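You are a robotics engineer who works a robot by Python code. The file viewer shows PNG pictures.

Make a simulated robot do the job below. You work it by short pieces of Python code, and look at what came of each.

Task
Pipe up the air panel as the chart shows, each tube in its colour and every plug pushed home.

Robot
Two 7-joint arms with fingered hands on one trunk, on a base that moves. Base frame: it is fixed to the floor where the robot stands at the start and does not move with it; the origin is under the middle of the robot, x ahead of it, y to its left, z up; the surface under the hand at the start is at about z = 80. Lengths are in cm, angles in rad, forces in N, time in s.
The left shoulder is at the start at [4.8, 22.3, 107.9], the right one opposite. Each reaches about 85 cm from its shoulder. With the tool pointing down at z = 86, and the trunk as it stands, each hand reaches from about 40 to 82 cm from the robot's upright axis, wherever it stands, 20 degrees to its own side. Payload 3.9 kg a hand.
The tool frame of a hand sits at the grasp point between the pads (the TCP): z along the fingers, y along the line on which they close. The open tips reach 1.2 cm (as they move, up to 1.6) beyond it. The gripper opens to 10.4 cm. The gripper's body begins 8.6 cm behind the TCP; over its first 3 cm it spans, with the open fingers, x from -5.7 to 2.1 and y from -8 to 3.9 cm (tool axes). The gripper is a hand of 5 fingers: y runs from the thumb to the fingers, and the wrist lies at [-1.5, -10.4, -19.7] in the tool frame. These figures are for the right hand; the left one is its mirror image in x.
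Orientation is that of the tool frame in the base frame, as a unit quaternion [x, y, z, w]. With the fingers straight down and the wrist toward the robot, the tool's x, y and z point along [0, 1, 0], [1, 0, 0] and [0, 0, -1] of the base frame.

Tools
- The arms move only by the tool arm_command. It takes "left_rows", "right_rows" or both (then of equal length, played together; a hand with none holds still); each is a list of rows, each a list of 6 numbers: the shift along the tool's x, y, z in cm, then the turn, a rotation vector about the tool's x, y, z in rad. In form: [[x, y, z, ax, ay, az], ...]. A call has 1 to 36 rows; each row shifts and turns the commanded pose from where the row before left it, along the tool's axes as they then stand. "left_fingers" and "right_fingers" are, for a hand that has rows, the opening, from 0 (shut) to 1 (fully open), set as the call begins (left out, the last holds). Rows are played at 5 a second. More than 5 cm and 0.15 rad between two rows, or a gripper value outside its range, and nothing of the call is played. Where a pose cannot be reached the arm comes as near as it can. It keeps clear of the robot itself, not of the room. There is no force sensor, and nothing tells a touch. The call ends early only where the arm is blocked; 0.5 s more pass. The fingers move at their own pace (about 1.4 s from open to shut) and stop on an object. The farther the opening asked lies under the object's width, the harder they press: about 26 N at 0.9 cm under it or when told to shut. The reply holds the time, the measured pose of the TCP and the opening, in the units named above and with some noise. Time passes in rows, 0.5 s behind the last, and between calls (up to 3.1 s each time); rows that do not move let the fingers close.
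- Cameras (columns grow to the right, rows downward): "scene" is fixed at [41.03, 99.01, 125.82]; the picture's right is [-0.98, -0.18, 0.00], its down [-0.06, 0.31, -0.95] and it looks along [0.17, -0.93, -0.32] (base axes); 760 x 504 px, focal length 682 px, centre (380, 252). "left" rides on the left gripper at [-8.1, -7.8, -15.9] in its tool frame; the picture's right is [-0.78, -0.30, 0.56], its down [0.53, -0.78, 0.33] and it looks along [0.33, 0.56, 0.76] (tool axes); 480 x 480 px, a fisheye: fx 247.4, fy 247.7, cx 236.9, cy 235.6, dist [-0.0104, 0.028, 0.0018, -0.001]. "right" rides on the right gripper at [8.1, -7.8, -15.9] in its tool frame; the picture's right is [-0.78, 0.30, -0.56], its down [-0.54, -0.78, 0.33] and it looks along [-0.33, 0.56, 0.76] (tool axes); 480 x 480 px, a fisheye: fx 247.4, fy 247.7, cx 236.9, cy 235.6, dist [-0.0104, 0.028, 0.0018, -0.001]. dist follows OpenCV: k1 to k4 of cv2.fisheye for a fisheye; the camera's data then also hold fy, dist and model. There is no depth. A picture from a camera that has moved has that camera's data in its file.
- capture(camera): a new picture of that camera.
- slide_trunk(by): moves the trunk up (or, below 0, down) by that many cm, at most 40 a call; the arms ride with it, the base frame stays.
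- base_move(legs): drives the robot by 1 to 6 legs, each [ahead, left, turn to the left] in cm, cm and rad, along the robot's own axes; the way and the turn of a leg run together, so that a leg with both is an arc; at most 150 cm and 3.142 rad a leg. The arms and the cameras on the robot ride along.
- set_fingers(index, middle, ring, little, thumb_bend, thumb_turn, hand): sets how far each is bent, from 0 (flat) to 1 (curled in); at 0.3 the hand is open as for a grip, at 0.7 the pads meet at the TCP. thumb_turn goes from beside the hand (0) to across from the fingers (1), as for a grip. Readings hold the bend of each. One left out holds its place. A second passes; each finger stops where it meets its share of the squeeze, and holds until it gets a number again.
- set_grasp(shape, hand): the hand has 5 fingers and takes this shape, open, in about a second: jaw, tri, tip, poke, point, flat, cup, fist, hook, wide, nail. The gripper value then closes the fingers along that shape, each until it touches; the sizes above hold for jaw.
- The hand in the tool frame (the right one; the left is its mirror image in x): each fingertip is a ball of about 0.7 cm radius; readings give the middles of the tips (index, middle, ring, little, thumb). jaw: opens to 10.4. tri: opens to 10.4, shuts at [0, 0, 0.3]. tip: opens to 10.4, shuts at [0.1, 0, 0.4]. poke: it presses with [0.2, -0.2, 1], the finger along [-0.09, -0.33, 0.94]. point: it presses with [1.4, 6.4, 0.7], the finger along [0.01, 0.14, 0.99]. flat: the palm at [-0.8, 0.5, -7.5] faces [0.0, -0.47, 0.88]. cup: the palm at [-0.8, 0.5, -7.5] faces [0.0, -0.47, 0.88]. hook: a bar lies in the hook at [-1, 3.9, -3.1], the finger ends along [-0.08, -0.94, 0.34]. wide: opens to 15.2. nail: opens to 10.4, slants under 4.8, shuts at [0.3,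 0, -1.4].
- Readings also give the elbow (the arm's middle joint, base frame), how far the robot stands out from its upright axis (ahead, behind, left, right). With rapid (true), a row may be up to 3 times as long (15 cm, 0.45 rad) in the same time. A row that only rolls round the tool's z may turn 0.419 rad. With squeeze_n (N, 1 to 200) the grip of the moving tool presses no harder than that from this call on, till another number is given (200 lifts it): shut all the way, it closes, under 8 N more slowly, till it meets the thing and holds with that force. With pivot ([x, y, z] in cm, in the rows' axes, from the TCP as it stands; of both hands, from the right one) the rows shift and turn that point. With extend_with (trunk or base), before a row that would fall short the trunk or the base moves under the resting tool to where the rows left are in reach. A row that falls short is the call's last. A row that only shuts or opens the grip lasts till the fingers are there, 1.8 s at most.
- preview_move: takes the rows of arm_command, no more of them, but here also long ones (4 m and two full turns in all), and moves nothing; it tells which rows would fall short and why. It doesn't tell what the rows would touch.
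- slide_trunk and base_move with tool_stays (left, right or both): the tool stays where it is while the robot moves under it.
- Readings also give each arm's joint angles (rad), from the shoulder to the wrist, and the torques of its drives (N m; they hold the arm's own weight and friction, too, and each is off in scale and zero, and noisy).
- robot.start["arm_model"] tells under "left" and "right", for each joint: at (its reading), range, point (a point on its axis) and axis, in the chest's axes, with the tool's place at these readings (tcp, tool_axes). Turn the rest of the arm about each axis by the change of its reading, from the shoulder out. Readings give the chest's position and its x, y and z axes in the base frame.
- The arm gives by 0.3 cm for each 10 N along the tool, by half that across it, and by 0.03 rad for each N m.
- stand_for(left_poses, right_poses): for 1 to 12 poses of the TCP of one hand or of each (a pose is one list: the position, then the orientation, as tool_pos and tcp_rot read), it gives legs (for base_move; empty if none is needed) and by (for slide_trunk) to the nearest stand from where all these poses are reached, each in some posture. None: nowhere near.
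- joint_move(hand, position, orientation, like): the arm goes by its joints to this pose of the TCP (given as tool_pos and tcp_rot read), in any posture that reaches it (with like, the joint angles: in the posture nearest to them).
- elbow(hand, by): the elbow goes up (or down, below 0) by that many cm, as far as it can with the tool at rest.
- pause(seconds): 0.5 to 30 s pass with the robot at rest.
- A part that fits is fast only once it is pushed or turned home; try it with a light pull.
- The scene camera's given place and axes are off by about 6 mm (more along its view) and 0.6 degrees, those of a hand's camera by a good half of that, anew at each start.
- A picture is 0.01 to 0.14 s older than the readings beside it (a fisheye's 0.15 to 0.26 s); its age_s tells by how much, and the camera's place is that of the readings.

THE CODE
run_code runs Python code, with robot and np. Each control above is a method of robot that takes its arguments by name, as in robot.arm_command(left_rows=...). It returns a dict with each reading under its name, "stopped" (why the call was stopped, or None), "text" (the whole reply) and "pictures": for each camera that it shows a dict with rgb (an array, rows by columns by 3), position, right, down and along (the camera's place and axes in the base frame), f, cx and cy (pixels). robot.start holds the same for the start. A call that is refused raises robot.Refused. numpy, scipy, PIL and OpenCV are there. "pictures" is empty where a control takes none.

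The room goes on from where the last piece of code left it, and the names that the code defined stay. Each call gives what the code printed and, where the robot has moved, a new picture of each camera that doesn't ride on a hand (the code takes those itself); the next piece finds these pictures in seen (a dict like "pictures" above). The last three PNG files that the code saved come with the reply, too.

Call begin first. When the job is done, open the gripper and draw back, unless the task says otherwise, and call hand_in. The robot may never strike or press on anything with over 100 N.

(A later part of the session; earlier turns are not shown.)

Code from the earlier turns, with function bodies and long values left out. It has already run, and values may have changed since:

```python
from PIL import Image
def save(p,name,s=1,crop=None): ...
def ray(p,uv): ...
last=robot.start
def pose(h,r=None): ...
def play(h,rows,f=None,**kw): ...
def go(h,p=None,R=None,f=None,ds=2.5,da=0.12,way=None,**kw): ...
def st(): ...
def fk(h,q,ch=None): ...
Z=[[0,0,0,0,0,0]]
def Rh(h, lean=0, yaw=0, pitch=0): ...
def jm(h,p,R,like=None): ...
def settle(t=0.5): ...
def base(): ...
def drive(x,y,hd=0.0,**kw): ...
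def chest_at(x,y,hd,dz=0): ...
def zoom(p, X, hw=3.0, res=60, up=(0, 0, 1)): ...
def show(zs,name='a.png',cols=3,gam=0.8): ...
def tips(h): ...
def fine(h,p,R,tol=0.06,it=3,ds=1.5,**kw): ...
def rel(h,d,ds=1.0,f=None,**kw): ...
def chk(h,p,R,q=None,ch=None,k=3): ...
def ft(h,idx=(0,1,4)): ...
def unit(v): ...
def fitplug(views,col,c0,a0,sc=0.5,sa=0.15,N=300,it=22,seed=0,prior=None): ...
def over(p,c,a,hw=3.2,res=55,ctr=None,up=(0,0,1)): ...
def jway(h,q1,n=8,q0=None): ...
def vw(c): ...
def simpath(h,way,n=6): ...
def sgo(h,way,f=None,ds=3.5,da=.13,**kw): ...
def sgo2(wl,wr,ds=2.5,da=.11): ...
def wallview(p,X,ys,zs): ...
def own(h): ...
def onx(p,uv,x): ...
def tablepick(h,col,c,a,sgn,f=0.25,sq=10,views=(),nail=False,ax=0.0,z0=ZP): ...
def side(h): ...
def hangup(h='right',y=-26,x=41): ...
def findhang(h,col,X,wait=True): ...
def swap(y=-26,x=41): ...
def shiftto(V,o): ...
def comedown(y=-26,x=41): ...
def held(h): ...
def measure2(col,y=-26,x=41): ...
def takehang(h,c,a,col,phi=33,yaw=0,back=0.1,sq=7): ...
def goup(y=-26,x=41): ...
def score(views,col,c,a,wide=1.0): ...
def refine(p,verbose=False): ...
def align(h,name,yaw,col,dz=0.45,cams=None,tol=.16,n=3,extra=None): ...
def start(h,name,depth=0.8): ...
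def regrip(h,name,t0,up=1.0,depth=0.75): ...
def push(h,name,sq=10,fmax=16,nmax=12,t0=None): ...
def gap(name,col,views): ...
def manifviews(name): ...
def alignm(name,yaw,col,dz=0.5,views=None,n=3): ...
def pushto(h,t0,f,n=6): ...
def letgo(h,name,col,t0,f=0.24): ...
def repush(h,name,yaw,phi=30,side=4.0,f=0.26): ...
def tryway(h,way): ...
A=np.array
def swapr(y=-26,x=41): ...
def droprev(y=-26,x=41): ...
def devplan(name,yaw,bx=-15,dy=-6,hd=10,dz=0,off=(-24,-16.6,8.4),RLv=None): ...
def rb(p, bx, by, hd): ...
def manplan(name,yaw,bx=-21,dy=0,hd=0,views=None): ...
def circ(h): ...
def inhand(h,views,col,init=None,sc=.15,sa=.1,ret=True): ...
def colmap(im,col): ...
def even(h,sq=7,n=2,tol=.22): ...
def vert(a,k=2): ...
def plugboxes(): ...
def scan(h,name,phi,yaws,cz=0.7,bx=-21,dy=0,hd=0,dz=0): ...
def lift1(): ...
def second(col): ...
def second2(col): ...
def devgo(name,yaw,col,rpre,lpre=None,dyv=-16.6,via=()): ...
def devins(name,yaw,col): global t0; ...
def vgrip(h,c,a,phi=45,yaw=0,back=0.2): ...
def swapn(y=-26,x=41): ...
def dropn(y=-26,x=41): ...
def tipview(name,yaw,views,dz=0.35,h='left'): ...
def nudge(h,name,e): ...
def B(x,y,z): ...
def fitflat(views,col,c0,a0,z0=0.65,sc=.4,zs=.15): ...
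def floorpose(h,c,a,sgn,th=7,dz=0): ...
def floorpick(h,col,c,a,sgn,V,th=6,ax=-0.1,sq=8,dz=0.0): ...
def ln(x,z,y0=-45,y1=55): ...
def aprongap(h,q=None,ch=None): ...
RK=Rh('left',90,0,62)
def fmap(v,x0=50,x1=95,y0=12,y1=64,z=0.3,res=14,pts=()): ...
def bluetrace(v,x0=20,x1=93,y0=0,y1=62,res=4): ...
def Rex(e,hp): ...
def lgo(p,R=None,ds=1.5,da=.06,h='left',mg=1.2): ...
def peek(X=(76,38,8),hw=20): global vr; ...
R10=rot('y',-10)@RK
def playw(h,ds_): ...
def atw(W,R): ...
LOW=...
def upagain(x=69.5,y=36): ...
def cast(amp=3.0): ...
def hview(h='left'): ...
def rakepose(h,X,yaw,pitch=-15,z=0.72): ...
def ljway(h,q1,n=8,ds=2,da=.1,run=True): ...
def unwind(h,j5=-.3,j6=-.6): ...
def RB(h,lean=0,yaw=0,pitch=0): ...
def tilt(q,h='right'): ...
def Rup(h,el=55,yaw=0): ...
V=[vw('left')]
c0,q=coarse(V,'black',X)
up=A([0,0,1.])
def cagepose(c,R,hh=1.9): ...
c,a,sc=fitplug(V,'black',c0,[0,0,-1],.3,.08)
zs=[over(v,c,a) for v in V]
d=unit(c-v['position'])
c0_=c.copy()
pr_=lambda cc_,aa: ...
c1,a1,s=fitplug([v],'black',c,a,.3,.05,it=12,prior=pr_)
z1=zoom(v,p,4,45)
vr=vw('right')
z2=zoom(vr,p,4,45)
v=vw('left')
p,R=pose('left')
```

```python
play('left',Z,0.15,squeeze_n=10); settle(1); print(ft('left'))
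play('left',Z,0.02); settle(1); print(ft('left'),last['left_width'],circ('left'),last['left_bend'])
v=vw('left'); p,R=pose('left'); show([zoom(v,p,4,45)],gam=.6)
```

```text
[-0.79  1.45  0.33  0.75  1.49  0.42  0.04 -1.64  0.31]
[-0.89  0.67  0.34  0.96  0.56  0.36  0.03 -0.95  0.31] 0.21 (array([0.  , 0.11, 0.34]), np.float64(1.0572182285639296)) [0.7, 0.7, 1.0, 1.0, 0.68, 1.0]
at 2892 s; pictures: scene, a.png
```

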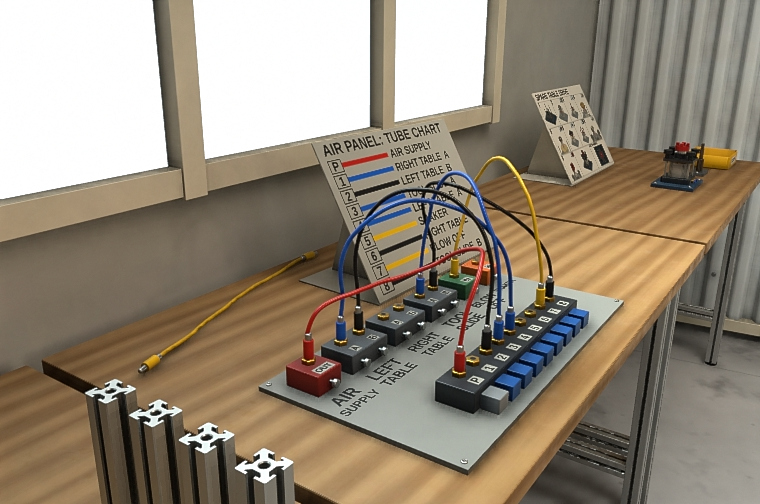

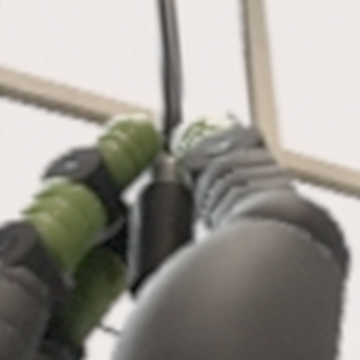

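```python
import inspect
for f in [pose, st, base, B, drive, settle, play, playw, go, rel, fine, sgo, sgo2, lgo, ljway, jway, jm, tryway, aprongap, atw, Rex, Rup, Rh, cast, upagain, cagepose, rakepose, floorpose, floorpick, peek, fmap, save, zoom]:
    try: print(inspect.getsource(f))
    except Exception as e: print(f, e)
```

```text
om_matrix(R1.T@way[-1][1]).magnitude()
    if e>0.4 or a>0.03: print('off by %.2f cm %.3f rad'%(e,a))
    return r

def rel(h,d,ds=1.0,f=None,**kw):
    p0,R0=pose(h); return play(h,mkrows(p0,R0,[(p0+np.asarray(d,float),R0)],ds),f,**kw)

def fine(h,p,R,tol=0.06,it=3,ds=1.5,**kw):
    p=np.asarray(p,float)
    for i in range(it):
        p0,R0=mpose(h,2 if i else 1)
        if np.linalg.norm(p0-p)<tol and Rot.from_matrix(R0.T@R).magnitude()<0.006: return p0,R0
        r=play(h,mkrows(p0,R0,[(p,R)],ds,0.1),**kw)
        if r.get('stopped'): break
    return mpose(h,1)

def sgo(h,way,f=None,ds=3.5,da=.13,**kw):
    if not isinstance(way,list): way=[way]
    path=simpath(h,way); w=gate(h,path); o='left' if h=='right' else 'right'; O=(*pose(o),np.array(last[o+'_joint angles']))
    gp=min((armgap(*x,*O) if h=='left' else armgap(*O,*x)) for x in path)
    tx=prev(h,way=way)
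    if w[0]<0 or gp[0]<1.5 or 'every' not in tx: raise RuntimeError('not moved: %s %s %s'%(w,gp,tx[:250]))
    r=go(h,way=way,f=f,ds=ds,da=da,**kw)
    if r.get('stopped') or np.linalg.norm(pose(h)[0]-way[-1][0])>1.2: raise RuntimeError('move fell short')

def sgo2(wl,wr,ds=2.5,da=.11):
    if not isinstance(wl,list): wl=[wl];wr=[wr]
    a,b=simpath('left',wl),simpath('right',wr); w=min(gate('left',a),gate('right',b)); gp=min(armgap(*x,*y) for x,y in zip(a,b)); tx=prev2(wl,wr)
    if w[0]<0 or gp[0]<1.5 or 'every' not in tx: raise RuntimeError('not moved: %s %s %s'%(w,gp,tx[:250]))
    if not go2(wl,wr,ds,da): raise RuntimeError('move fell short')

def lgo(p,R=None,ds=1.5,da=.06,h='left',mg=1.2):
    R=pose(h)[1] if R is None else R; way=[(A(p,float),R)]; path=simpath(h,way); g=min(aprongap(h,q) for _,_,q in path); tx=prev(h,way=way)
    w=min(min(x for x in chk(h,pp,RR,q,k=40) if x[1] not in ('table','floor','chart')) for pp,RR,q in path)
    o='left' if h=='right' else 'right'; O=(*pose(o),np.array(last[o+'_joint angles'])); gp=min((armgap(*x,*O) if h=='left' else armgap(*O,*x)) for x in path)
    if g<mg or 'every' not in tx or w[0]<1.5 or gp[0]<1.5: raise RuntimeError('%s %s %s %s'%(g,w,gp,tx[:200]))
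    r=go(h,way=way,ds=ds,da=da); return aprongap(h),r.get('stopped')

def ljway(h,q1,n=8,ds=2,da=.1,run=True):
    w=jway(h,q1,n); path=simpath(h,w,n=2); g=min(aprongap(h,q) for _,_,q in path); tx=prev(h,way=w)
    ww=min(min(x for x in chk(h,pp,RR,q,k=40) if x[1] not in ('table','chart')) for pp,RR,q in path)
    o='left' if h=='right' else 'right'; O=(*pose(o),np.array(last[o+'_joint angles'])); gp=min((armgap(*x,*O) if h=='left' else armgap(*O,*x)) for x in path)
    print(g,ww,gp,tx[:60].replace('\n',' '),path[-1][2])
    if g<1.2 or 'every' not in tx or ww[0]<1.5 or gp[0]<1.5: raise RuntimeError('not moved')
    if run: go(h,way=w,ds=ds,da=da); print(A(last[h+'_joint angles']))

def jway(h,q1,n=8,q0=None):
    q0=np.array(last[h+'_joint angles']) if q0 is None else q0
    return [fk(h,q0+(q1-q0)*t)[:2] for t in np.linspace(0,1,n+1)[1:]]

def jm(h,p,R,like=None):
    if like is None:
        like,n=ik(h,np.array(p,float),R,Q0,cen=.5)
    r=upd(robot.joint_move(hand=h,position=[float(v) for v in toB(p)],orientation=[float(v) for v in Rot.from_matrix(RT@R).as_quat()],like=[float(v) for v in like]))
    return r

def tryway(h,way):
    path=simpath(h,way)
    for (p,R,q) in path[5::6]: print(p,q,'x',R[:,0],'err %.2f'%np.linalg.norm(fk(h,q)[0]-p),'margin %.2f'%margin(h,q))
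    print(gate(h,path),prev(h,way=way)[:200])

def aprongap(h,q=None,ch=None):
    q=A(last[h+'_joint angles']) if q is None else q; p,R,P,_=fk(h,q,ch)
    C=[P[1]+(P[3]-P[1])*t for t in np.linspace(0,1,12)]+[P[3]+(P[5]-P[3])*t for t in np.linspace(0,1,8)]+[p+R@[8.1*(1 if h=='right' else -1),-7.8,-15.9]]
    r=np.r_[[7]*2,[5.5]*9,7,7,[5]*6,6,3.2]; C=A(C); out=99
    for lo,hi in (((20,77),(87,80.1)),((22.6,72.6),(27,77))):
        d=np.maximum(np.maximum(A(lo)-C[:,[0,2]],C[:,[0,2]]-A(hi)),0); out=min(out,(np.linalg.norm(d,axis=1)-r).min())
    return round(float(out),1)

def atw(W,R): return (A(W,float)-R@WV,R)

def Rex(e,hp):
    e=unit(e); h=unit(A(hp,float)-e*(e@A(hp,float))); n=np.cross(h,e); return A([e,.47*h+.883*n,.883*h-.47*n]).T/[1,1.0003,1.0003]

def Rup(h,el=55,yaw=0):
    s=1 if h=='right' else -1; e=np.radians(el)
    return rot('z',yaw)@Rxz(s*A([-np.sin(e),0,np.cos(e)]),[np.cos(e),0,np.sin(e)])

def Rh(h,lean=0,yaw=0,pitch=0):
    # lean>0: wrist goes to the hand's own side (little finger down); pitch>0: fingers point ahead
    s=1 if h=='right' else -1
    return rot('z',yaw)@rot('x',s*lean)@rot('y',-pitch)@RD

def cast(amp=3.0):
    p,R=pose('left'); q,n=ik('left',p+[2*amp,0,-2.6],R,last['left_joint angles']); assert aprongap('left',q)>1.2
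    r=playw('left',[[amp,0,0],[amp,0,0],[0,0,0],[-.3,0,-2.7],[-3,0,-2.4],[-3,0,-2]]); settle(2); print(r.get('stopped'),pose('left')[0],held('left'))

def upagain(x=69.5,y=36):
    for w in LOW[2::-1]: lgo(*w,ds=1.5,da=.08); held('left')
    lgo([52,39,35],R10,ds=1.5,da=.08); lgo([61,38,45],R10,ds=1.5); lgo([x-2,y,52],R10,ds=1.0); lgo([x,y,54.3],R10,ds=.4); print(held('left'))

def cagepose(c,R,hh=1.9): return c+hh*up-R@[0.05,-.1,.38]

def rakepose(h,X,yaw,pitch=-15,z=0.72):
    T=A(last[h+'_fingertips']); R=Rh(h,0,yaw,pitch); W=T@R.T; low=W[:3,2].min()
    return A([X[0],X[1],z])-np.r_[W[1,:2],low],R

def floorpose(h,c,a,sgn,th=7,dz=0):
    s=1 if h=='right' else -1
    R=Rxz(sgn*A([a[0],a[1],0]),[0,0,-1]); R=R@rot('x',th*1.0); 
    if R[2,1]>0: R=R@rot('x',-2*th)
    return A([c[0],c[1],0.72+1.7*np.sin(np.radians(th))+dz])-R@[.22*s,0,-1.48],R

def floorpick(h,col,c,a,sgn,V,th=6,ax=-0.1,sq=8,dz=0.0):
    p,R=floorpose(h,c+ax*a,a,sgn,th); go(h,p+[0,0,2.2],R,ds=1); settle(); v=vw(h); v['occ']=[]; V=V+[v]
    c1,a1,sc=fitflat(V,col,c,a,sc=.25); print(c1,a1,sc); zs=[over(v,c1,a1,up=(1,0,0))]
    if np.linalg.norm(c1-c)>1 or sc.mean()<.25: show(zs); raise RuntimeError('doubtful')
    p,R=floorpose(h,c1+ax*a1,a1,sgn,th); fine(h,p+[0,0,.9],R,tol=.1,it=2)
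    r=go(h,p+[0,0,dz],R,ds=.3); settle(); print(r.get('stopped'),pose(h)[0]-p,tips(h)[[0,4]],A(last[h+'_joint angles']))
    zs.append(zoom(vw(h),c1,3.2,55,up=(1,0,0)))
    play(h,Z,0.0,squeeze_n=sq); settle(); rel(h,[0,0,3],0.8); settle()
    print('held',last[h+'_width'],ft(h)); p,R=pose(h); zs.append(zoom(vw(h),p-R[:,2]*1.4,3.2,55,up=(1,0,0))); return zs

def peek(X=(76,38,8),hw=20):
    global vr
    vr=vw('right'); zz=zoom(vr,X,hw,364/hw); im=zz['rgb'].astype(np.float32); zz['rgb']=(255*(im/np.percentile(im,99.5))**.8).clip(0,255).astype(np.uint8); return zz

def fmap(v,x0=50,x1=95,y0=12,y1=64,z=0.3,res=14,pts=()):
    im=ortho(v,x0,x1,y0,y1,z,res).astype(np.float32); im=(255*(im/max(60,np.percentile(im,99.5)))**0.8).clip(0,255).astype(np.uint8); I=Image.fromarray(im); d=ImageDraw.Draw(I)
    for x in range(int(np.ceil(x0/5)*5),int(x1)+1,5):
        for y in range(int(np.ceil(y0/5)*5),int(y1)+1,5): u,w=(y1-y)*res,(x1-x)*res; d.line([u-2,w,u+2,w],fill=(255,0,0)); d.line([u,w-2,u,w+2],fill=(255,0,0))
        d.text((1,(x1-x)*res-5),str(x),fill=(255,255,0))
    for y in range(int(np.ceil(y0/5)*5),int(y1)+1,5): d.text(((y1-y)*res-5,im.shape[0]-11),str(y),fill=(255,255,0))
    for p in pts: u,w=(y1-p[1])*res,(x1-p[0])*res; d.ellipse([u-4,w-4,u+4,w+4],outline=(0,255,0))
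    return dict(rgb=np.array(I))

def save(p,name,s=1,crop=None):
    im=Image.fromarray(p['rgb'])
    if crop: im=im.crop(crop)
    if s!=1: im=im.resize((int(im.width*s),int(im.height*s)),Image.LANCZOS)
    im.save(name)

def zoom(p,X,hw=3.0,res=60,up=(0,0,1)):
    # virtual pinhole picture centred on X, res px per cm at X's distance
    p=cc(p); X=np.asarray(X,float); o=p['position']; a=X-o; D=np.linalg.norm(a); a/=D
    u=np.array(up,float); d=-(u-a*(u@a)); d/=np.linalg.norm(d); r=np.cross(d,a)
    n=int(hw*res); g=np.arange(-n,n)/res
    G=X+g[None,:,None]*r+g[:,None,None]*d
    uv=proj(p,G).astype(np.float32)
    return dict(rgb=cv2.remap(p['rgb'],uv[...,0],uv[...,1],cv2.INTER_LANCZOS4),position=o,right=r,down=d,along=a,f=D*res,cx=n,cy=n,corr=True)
at 2892 s; pictures: none, as the robot has not moved
```

```python
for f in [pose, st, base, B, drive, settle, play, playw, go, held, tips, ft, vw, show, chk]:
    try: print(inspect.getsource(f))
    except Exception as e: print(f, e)
st()
print(LOW, RK, R10)
pl,Rl=pose('left'); pr,Rr=pose('right')
vl=vw('left'); vr=vw('right')
show([zoom(vl,pl,6,36),dict(rgb=vl['rgb']),dict(rgb=vr['rgb'])])
```

```text
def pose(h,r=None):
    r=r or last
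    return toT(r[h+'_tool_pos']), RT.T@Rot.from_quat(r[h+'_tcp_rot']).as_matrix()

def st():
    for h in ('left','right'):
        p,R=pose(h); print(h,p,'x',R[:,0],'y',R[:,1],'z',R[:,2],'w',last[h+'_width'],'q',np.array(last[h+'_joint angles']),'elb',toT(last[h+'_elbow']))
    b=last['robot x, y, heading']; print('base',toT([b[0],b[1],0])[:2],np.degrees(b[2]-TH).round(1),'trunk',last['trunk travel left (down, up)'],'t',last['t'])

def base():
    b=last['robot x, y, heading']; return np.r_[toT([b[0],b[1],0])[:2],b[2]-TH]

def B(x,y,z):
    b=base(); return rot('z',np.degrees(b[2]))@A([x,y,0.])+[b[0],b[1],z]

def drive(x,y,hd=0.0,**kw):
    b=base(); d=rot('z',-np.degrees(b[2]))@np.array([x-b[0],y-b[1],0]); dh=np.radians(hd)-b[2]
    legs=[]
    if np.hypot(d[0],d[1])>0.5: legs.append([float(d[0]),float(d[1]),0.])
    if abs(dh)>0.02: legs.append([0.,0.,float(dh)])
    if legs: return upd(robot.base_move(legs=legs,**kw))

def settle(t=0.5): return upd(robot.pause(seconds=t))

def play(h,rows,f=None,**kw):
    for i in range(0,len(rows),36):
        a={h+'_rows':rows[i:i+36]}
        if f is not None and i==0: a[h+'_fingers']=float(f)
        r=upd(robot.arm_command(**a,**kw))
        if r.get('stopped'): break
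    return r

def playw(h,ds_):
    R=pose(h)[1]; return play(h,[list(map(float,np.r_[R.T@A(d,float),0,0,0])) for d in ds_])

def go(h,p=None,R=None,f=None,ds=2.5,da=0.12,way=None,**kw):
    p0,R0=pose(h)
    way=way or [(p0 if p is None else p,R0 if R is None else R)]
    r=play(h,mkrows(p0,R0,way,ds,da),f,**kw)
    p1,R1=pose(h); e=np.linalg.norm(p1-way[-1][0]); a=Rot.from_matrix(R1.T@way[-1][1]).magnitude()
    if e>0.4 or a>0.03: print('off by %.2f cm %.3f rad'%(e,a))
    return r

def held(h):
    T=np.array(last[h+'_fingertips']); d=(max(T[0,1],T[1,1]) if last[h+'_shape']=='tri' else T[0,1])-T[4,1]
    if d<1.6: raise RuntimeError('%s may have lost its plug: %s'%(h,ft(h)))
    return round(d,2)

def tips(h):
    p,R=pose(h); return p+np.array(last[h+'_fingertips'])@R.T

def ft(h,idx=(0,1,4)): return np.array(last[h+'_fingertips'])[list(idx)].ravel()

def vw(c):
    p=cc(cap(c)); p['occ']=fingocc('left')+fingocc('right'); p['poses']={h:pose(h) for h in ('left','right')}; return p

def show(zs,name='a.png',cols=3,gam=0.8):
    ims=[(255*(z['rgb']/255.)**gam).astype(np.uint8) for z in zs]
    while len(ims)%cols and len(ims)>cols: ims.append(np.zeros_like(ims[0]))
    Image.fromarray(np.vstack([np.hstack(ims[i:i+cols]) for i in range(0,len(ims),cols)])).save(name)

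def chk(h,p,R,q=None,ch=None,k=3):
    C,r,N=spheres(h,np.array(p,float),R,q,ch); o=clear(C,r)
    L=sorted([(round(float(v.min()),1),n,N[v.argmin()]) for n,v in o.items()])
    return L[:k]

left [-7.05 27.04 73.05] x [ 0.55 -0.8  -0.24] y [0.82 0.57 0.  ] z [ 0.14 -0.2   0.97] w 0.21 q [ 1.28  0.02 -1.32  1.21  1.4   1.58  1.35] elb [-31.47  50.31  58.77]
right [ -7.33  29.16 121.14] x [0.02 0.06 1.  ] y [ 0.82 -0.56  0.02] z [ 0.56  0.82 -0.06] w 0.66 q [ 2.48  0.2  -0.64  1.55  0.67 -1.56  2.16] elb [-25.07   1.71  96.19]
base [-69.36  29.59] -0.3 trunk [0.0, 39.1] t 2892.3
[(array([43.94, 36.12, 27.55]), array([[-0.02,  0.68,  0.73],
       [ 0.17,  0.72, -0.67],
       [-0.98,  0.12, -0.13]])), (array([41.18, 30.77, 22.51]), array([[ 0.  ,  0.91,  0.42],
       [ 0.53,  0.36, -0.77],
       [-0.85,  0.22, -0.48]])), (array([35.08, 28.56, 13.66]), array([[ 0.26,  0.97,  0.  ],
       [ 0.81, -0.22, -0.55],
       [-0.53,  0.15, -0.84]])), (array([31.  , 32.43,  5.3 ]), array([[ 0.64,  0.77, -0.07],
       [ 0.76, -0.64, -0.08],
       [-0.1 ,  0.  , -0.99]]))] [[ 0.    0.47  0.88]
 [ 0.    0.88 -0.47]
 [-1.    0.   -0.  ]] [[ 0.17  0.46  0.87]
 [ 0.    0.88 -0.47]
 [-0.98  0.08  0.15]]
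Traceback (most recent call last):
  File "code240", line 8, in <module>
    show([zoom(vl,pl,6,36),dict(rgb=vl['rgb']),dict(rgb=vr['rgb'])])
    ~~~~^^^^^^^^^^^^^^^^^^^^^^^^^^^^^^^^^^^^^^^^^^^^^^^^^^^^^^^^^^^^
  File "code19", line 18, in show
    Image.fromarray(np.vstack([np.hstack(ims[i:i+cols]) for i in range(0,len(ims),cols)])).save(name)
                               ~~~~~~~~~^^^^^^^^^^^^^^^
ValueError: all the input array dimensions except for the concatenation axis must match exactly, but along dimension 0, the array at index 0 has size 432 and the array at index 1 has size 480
at 2892 s; pictures: none, as the robot has not moved
```

```python
show([zoom(vl,pl,6,40),dict(rgb=vl['rgb']),dict(rgb=vr['rgb'])])
```

```text
at 2892 s; pictures: a.png
```

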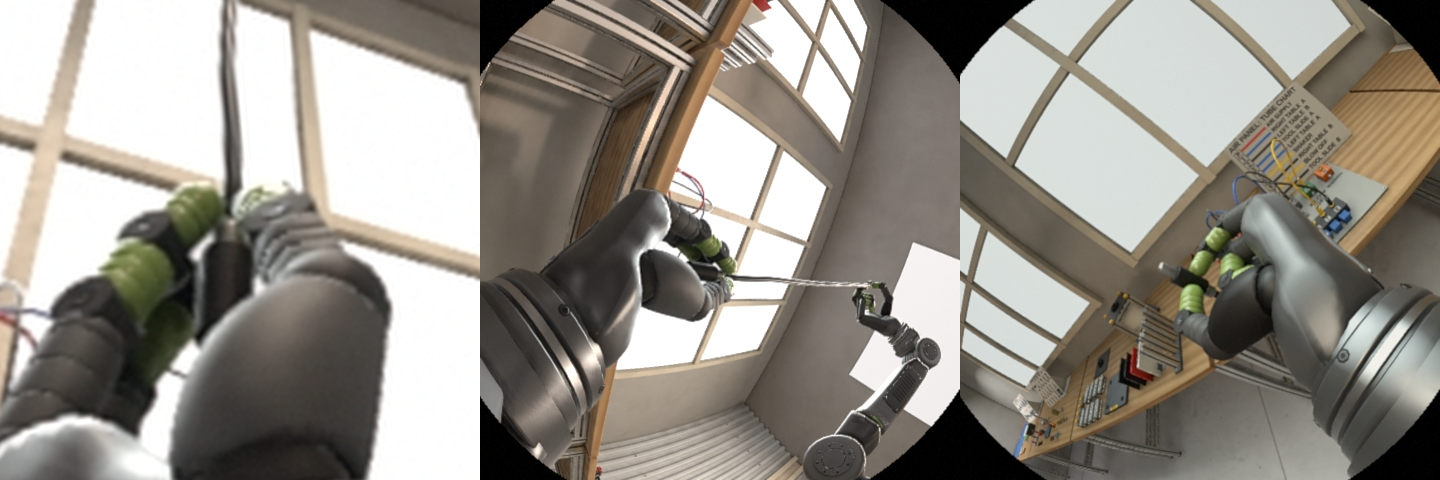

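```python
for P in ([-7,35,80],[0,40,78],[-5,38,90]):
    print(P); tryway('left',[(A(P,float),RK)])
tryway('right',[(A([-12,8,112.]),pr*0+Rr)])
```

```text
[-7, 35, 80]
[-7. 35. 80.] [ 1.31  0.28 -0.97  2.28  2.53  1.71 -0.68] x [-0.  0. -1.] err 0.03 margin 0.23
(22.6, 'table', 'lPIP', [-7.0, 28.4, 74.2]) every row is in reach
left fingertips at the last pose, as now bent (base frame): [[9.1, 34.8, 81.0], [9.0, 34.8, 79.2], [4.2, 39.3, 77.6], [3.7, 39.7, 76.4], [7.8, 33.9, 80.1]]
[0, 40, 78]
[ 0. 40. 78.] [ 1.39  0.5  -0.97  2.13  2.71  1.49 -0.46] x [-0.  0. -1.] err 0.02 margin 0.15
(18.1, 'table', 'iDIP', [0.0, 40.0, 78.0]) every row is in reach
left fingertips at the last pose, as now bent (base frame): [[17.5, 36.4, 79.0], [17.5, 36.4, 77.2], [12.7, 40.9, 75.6], [12.2, 41.3, 74.4], [16.3, 35.5, 78.1]]
[-5, 38, 90]
[-5. 38. 90.] [ 1.55  0.27 -0.77  2.26  2.81  1.79 -0.83] x [-0.  0. -1.] err 0.00 margin 0.05
(22.0, 'table', 'lPIP', [-6.7, 28.9, 75.9]) every row is in reach
left fingertips at the last pose, as now bent (base frame): [[12.1, 36.7, 91.0], [12.1, 36.7, 89.2], [7.3, 41.2, 87.6], [6.7, 41.6, 86.4], [10.9, 35.8, 90.1]]
[-12.   8. 112.] [ 2.07  0.75 -0.24  1.99  1.03 -1.57  1.99] x [0.02 0.06 1.  ] err 0.00 margin 0.44
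(35.4, 'table', 'elbow', [-8.9, 22.1, 118.1]) every row is in reach
right fingertips at the last pose, as now bent (base frame): [[-8.3, 11.0, 112.3], [-12.9, 9.7, 111.3], [-13.5, 9.4, 109.8], [-14.1, 9.3, 108.6], [-9.6, 12.8, 112.1]]
at 2892 s; pictures: scene
```

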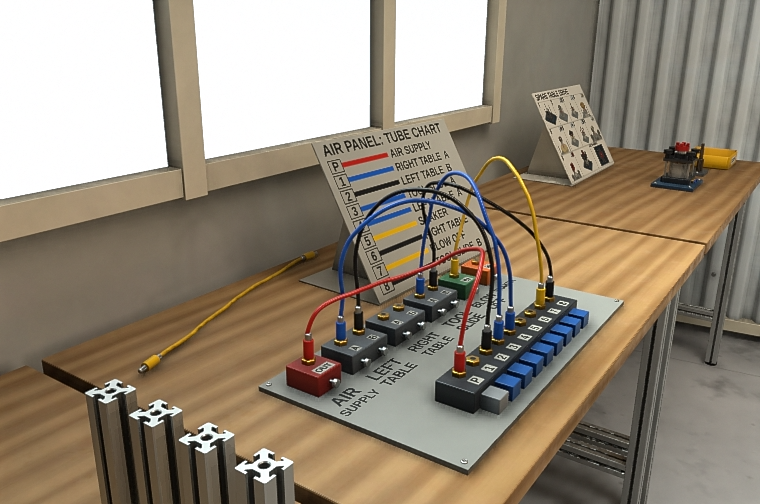

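```python
sgo2([(A([-7,32,77.]),Rl),(A([-5,38,80.]),RK)],[(A([-6,20,117.]),Rr),(A([4,8,112.]),Rr)],ds=1.5,da=.07)
settle(1); st(); print(ft('left'),ft('right'))
pl,Rl=pose('left'); vl=vw('left')
show([zoom(vl,pl,6,40),dict(rgb=vl['rgb'])])
```

```text
left [-5.15 37.97 80.02] x [ 0.01 -0.   -1.  ] y [0.47 0.88 0.  ] z [ 0.88 -0.47  0.01] w 0.0 q [ 1.44  0.46 -1.03  2.29  2.68  1.71 -0.52] elb [-29.67  64.68  64.31]
right [  3.94   7.84 111.8 ] x [0.01 0.07 1.  ] y [ 0.82 -0.57  0.03] z [ 0.57  0.82 -0.06] w 0.65 q [ 2.11  0.59 -0.43  1.5   0.9  -1.22  1.72] elb [-26.84 -10.57  84.36]
base [-69.36  29.59] -0.3 trunk [0.0, 39.1] t 2900.1
[-0.86  0.49  0.51  0.92  0.6   0.43  0.05 -1.06  0.19] [ 0.41  0.92 -1.29 -0.86 -0.36 -5.97  0.27 -1.4  -1.47]
at 2900 s; pictures: scene, a.png
```

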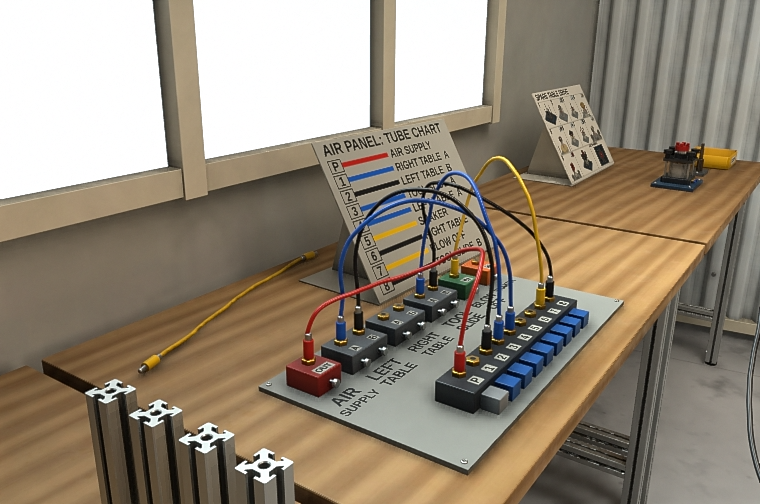

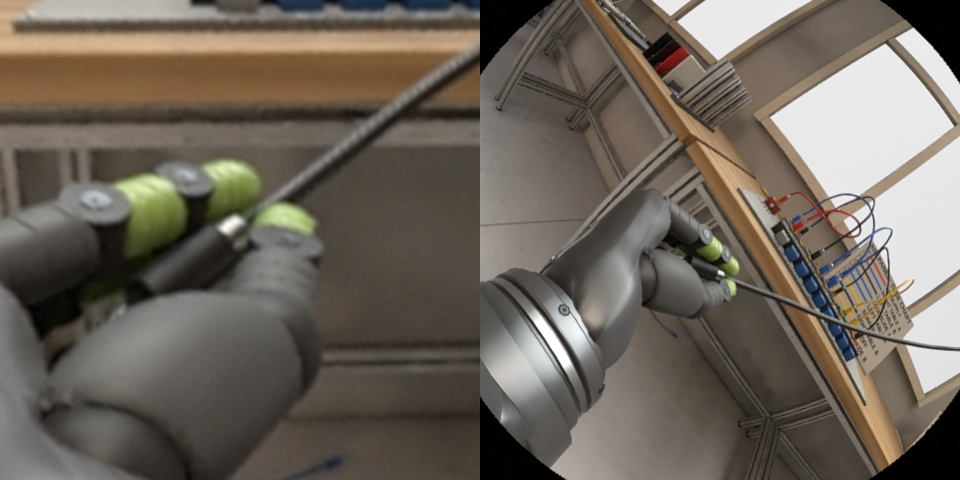

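```python
pr,Rr=pose('right')
tryway('right',[(A([2,6,90.]),Rr),(A([0,8,72.]),Rr)])
```

```text
[ 2.  6. 90.] [ 1.36  0.83 -0.27  1.95  0.81 -0.87  1.84] x [0.01 0.07 1.  ] err 0.00 margin 0.56
[ 0.  8. 72.] [ 0.84  0.73 -0.22  2.01  0.51 -0.51  1.84] x [0.01 0.07 1.  ] err 0.00 margin 0.51
(16.1, 'table', 'iDIP', [1.0, 7.0, 81.0]) every row is in reach
right fingertips at the last pose, as now bent (base frame): [[2.8, 5.9, 72.6], [-1.9, 4.6, 71.5], [-2.5, 4.4, 69.9], [-3.1, 4.2, 68.8], [1.5, 7.8, 72.4]]
at 2903 s; pictures: scene
```

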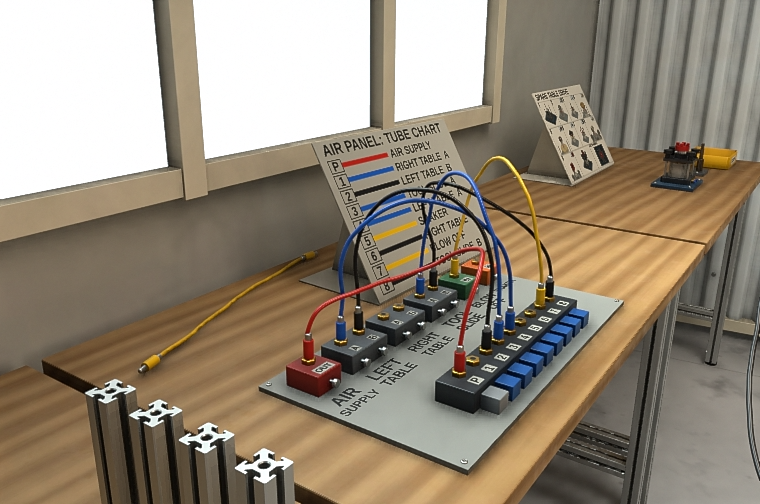

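```python
sgo('right',[(A([2,6,90.]),Rr),(A([0,8,72.]),Rr)],ds=1.5)
settle(1); print(ft('left'),ft('right'))
pl,Rl=pose('left'); vl=vw('left'); vr=vw('right')
show([zoom(vl,pl,6,40),dict(rgb=vl['rgb']),dict(rgb=vr['rgb'])])
```

```text
[-0.89  0.48  0.49  0.85  0.61  0.52  0.15 -0.99  0.3 ] [ 0.38  0.98 -1.44 -0.86 -0.36 -5.97  0.36 -1.31 -1.52]
at 2914 s; pictures: scene, a.png
```

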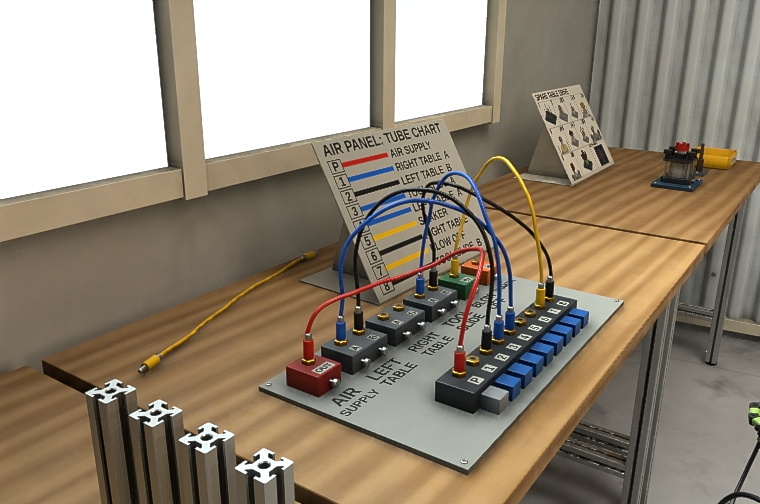

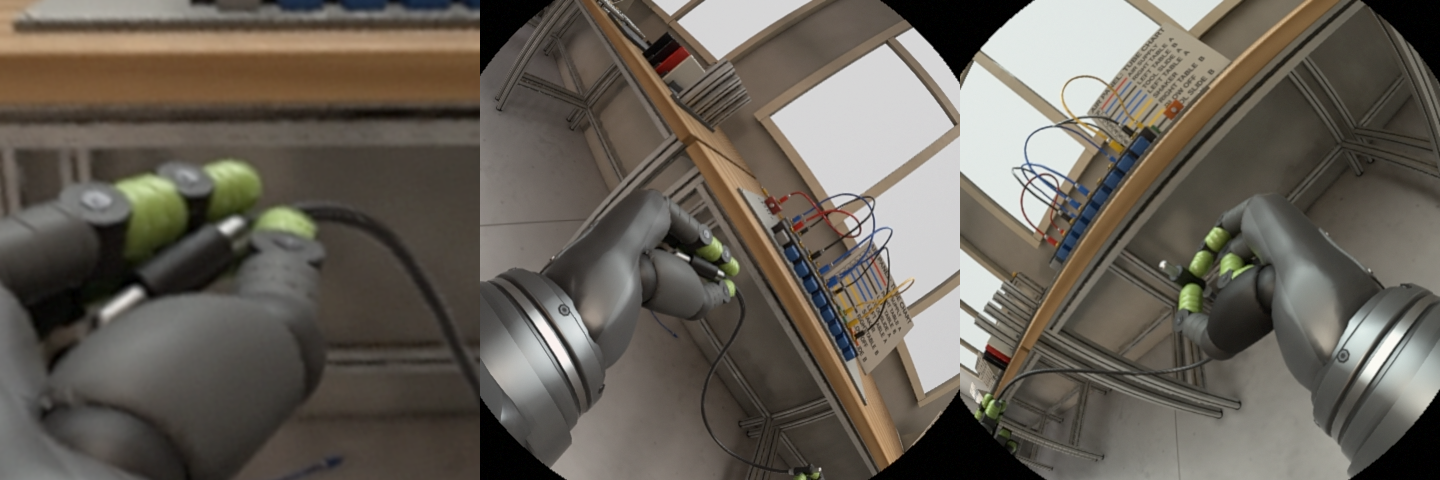

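```python
play('right',Z,0.4); settle(3)
print(ft('left'))
vl=vw('left'); vr=vw('right')
show([zoom(vl,pl,6,40),dict(rgb=vl['rgb']),dict(rgb=vr['rgb'])])
```

```text
[-0.86  0.4   0.39  0.92  0.51  0.39  0.06 -1.    0.36]
at 2918 s; pictures: scene, a.png
```

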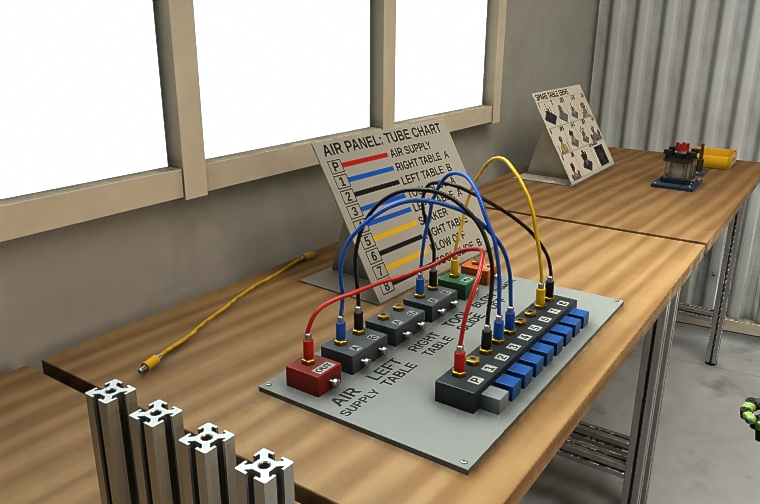

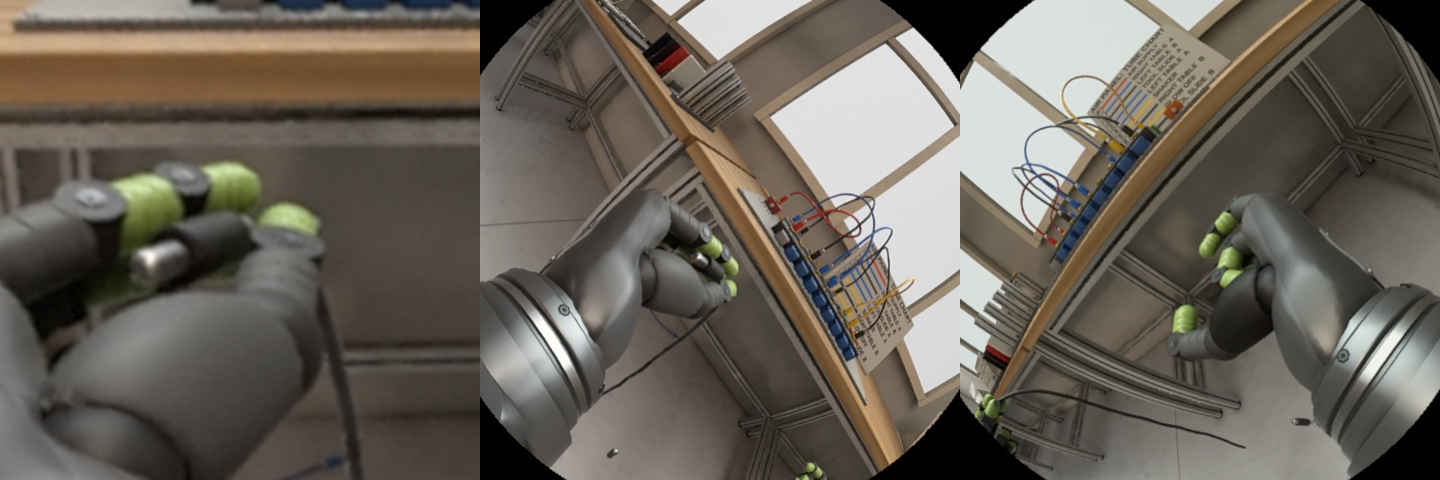

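```python
vl0,vr0=vl,vr
settle(3)
vl=vw('left'); vr=vw('right')
a=Image.fromarray(vr0['rgb']).crop((220,360,400,480)).resize((720,480),Image.LANCZOS); b=Image.fromarray(vr['rgb']).crop((220,360,400,480)).resize((720,480),Image.LANCZOS)
Image.fromarray(np.hstack([np.array(a),np.array(b)])).save('b.png')
show([zoom(vl,pl,6,40),dict(rgb=vl['rgb']),dict(rgb=vr['rgb'])])
```

```text
at 2924 s; pictures: scene, b.png, a.png
```

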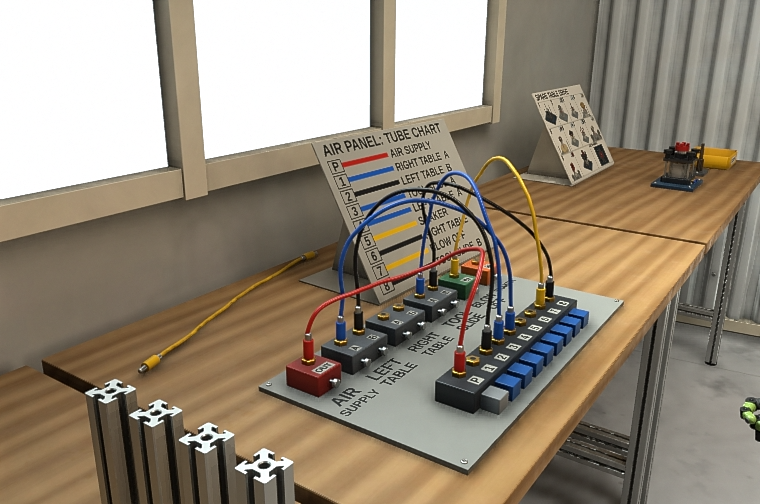

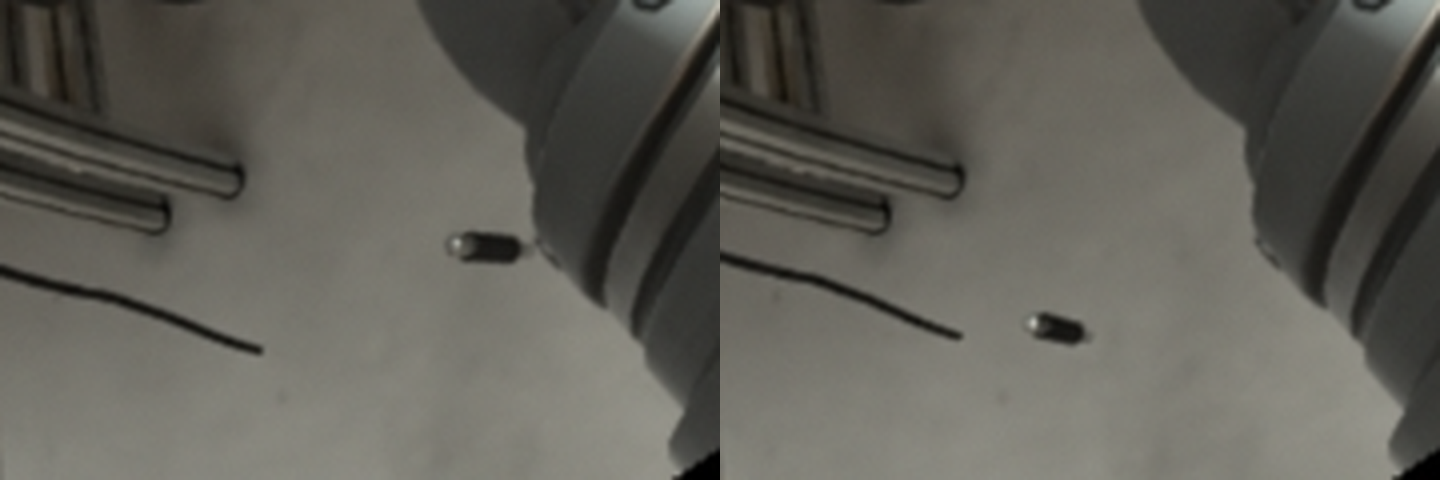

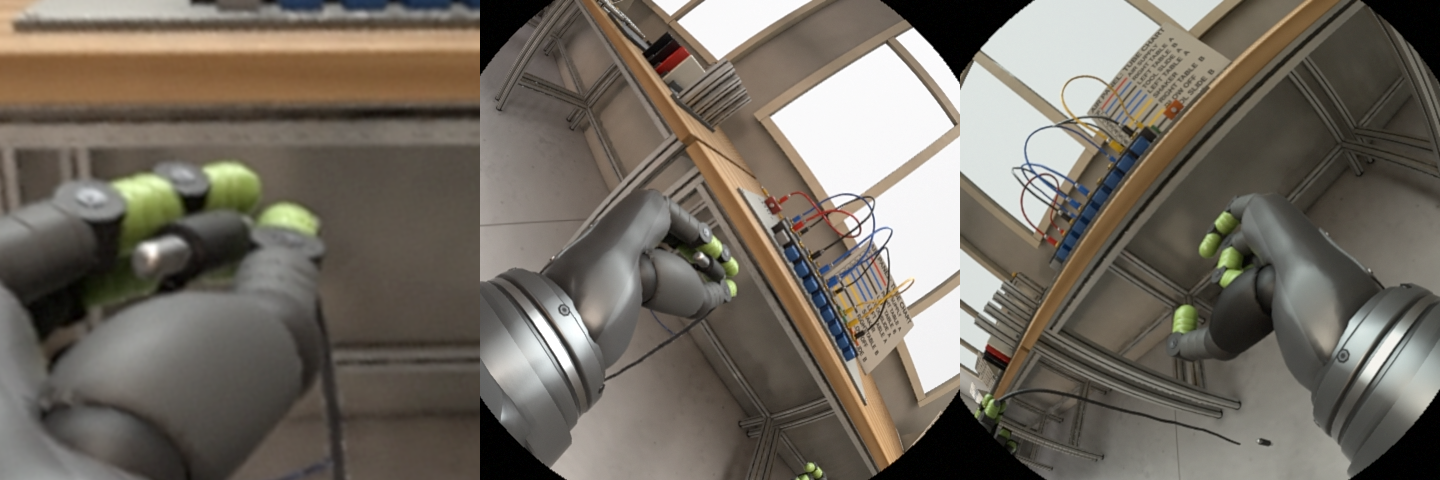

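```python
settle(20)
vr=vw('right'); settle(0.6); vr2=vw('right')
a=Image.fromarray(vr['rgb']).crop((220,360,400,480)).resize((720,480),Image.LANCZOS); b=Image.fromarray(vr2['rgb']).crop((220,360,400,480)).resize((720,480),Image.LANCZOS)
Image.fromarray(np.hstack([np.array(a),np.array(b)])).save('b.png')
```

```text
at 2948 s; pictures: scene, b.png
```

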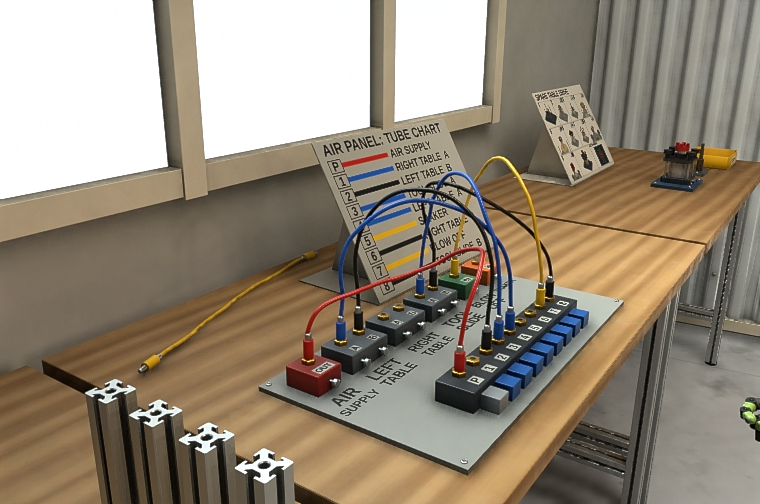

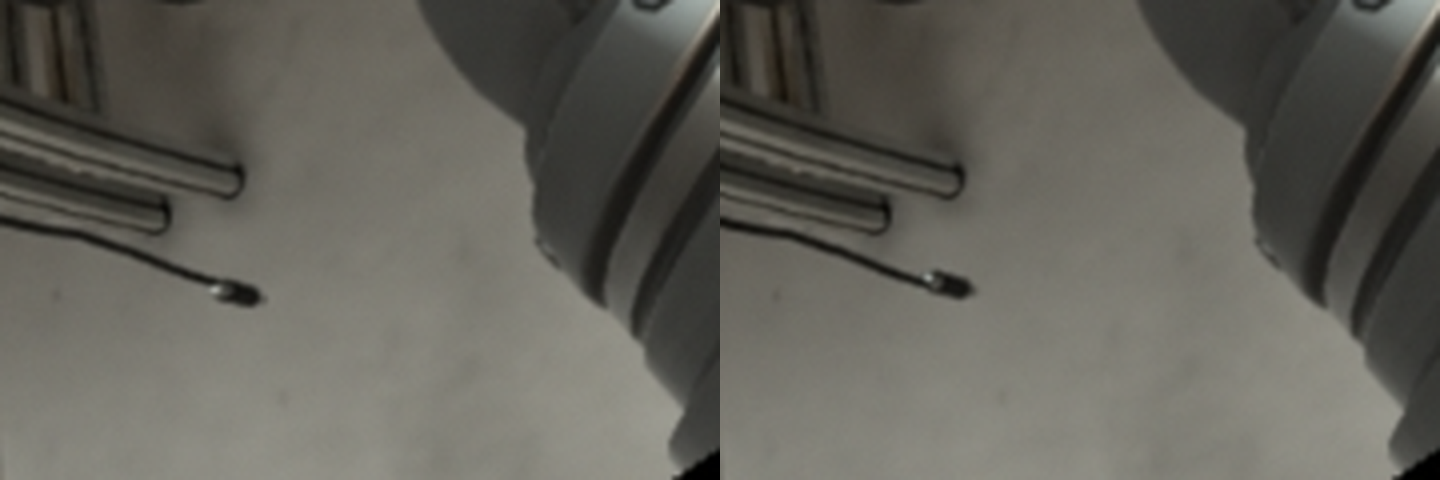

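```python
o,d=ray(vr2,(220+230/4,360+285/4)); pl,Rl=pose('left')
for t in (50,55,60,65,70): print(t,o+d*t-pl,np.linalg.norm(o+d*t-pl).round(1))
# stress test in the open: short quick shakes
r=playw('left',[[1.5,0,0],[-1.5,0,0],[0,0,1.5],[0,0,-1.5],[0,0,0]]); settle(1); print(ft('left'))
vl=vw('left'); show([zoom(vl,pl,6,40),dict(rgb=vl['rgb'])])
```

```text
50 [  4.3   -9.21 -37.52] 38.9
55 [  5.71  -6.34 -41.36] 42.2
60 [  7.12  -3.47 -45.2 ] 45.9
65 [  8.53  -0.59 -49.04] 49.8
70 [  9.94   2.28 -52.89] 53.9
[-0.86  0.4   0.39  0.93  0.48  0.36  0.01 -1.04  0.41]
at 2954 s; pictures: scene, a.png
```

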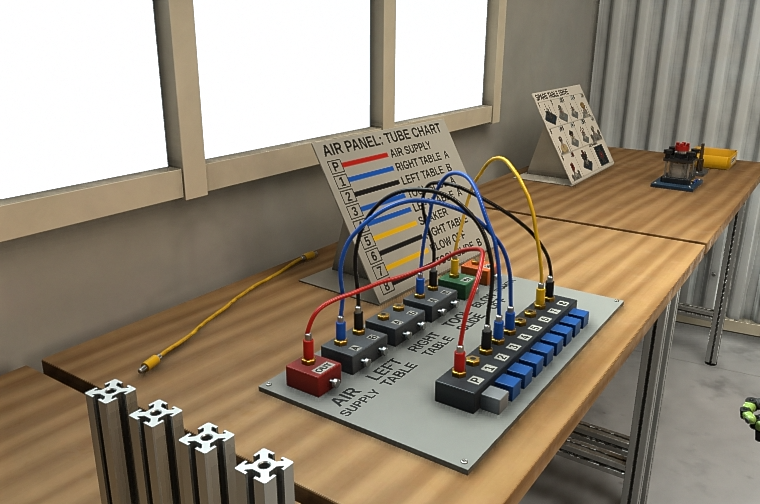

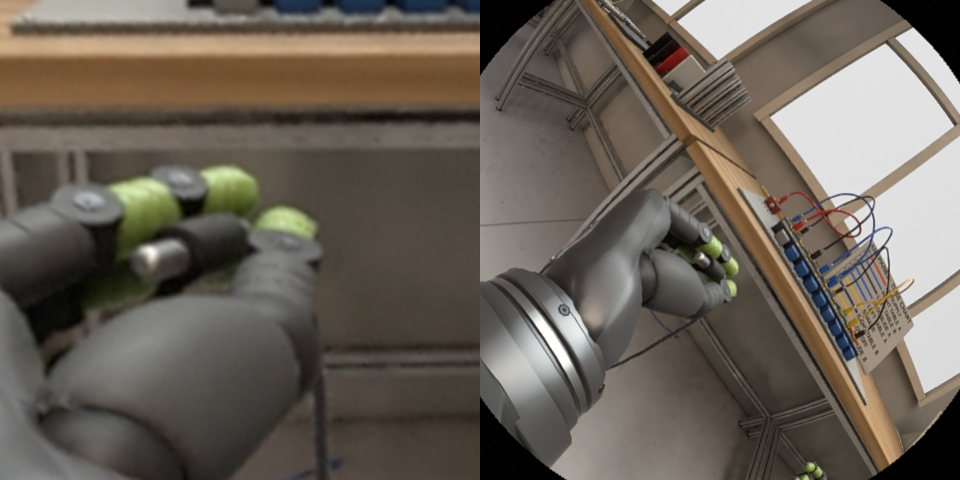

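```python
b=base(); off=A([b[0]+10,b[1]-16,0])
wl=[(A([62,38,52.])+off,RK)]; wr=[(A([47,-4,31.])+off,Rh('right',30,15,32))]
tryway('left',wl); tryway('right',wr)
ql=simpath('left',wl)[-1][2]; qr=simpath('right',wr)[-1][2]
for x in (-40,-30,-20,-10,-8):
    ch=chest_at(x,16,0) if True else None
    print(x,aprongap('left',ql,ch),aprongap('right',qr,ch))
```

```text
[ 2.64 51.59 52.  ] [ 0.9   0.63 -0.89  1.61  2.11  0.89  0.23] x [ 0.  0. -1.] err 0.01 margin 0.75
(18.0, 'legL', 'iDIP', [2.6, 51.6, 52.0]) every row is in reach
left fingertips at the last pose, as now bent (base frame): [[25.0, 45.6, 52.9], [25.1, 45.7, 51.1], [20.6, 49.8, 49.5], [20.1, 50.2, 48.4], [23.8, 44.7, 52.0]]
[-12.36   9.59  31.  ] [ 0.46  0.59 -0.49  1.43 -0.1   0.17  1.15] x [-0.22  0.84  0.5 ] err 0.01 margin 0.99
(19.9, 'table', 'iDIP', [-2.0, 8.5, 65.2]) every row is in reach
right fingertips at the last pose, as now bent (base frame): [[-5.7, 12.4, 33.3], [-10.4, 11.7, 33.9], [-11.4, 10.2, 33.5], [-12.0, 9.1, 33.4], [-10.3, 14.7, 30.8]]
-40 11.9 32.8
-30 9.3 27.6
-20 11.2 17.6
-10 5.6 7.6
-8 3.7 5.6
at 2957 s; pictures: scene
```

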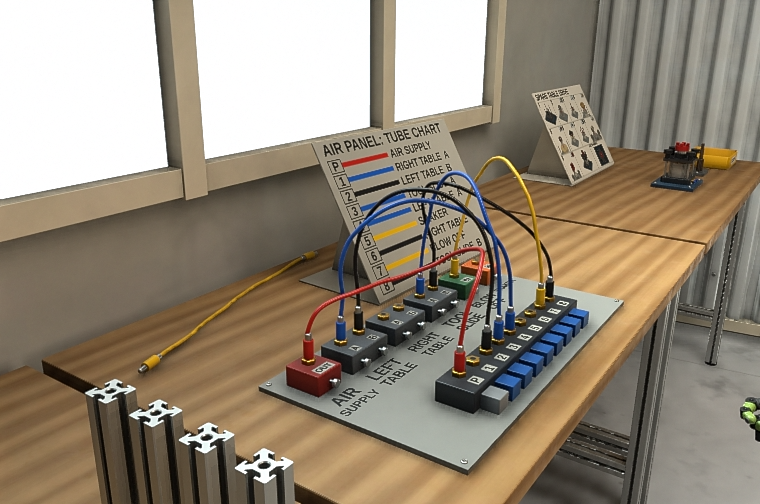

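```python
sgo('right',wr,ds=2.5); sgo('left',wl,ds=1.5); print(ft('left'))
def drivechk(x,y,hd=0,n=12):
    b=base(); out=[]
    for t in np.linspace(0,1,n):
        ch=chest_at(b[0]+(x-b[0])*t,b[1]+(y-b[1])*t,np.degrees(b[2])+(hd-np.degrees(b[2]))*t)
        for h in ('left','right'):
            q=A(last[h+'_joint angles']); p,R=fk(h,q,ch)[:2]
            w=min(x_ for x_ in chk(h,p,R,q,ch,k=40) if x_[1] not in ('table','floor','chart'))
            out.append((aprongap(h,q,ch),w,h,round(t,2)))
    return min(out),min(out,key=lambda o:o[1])
print(drivechk(-69,10)); 
drive(-69,10,0); print(drivechk(-10,10)); st()
```

```text
[-0.86  0.4   0.39  0.93  0.48  0.36  0.01 -1.04  0.41]
((35.6, (24.1, 'legL', 'iDIP'), 'left', np.float64(0.82)), (35.8, (18.3, 'legL', 'iDIP'), 'left', np.float64(0.0)))
((5.5, (-0.3, 'legL', 'elbow'), 'left', np.float64(1.0)), (5.5, (-0.3, 'legL', 'elbow'), 'left', np.float64(1.0)))
left [ 2.99 31.91 51.98] x [-0.    0.01 -1.  ] y [0.47 0.88 0.  ] z [ 0.88 -0.47 -0.01] w 0.0 q [ 0.9   0.64 -0.88  1.6   2.12  0.89  0.23] elb [-42.65  50.39  57.63]
right [-12.25 -10.46  30.9 ] x [-0.22  0.84  0.5 ] y [ 0.89 -0.04  0.46] z [ 0.4   0.55 -0.73] w 4.13 q [ 0.47  0.59 -0.49  1.44 -0.13  0.16  1.18] elb [-54.37 -30.01  54.92]
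base [-69.4    9.52] -0.4 trunk [0.0, 39.1] t 2970.6
at 2971 s; pictures: scene
```

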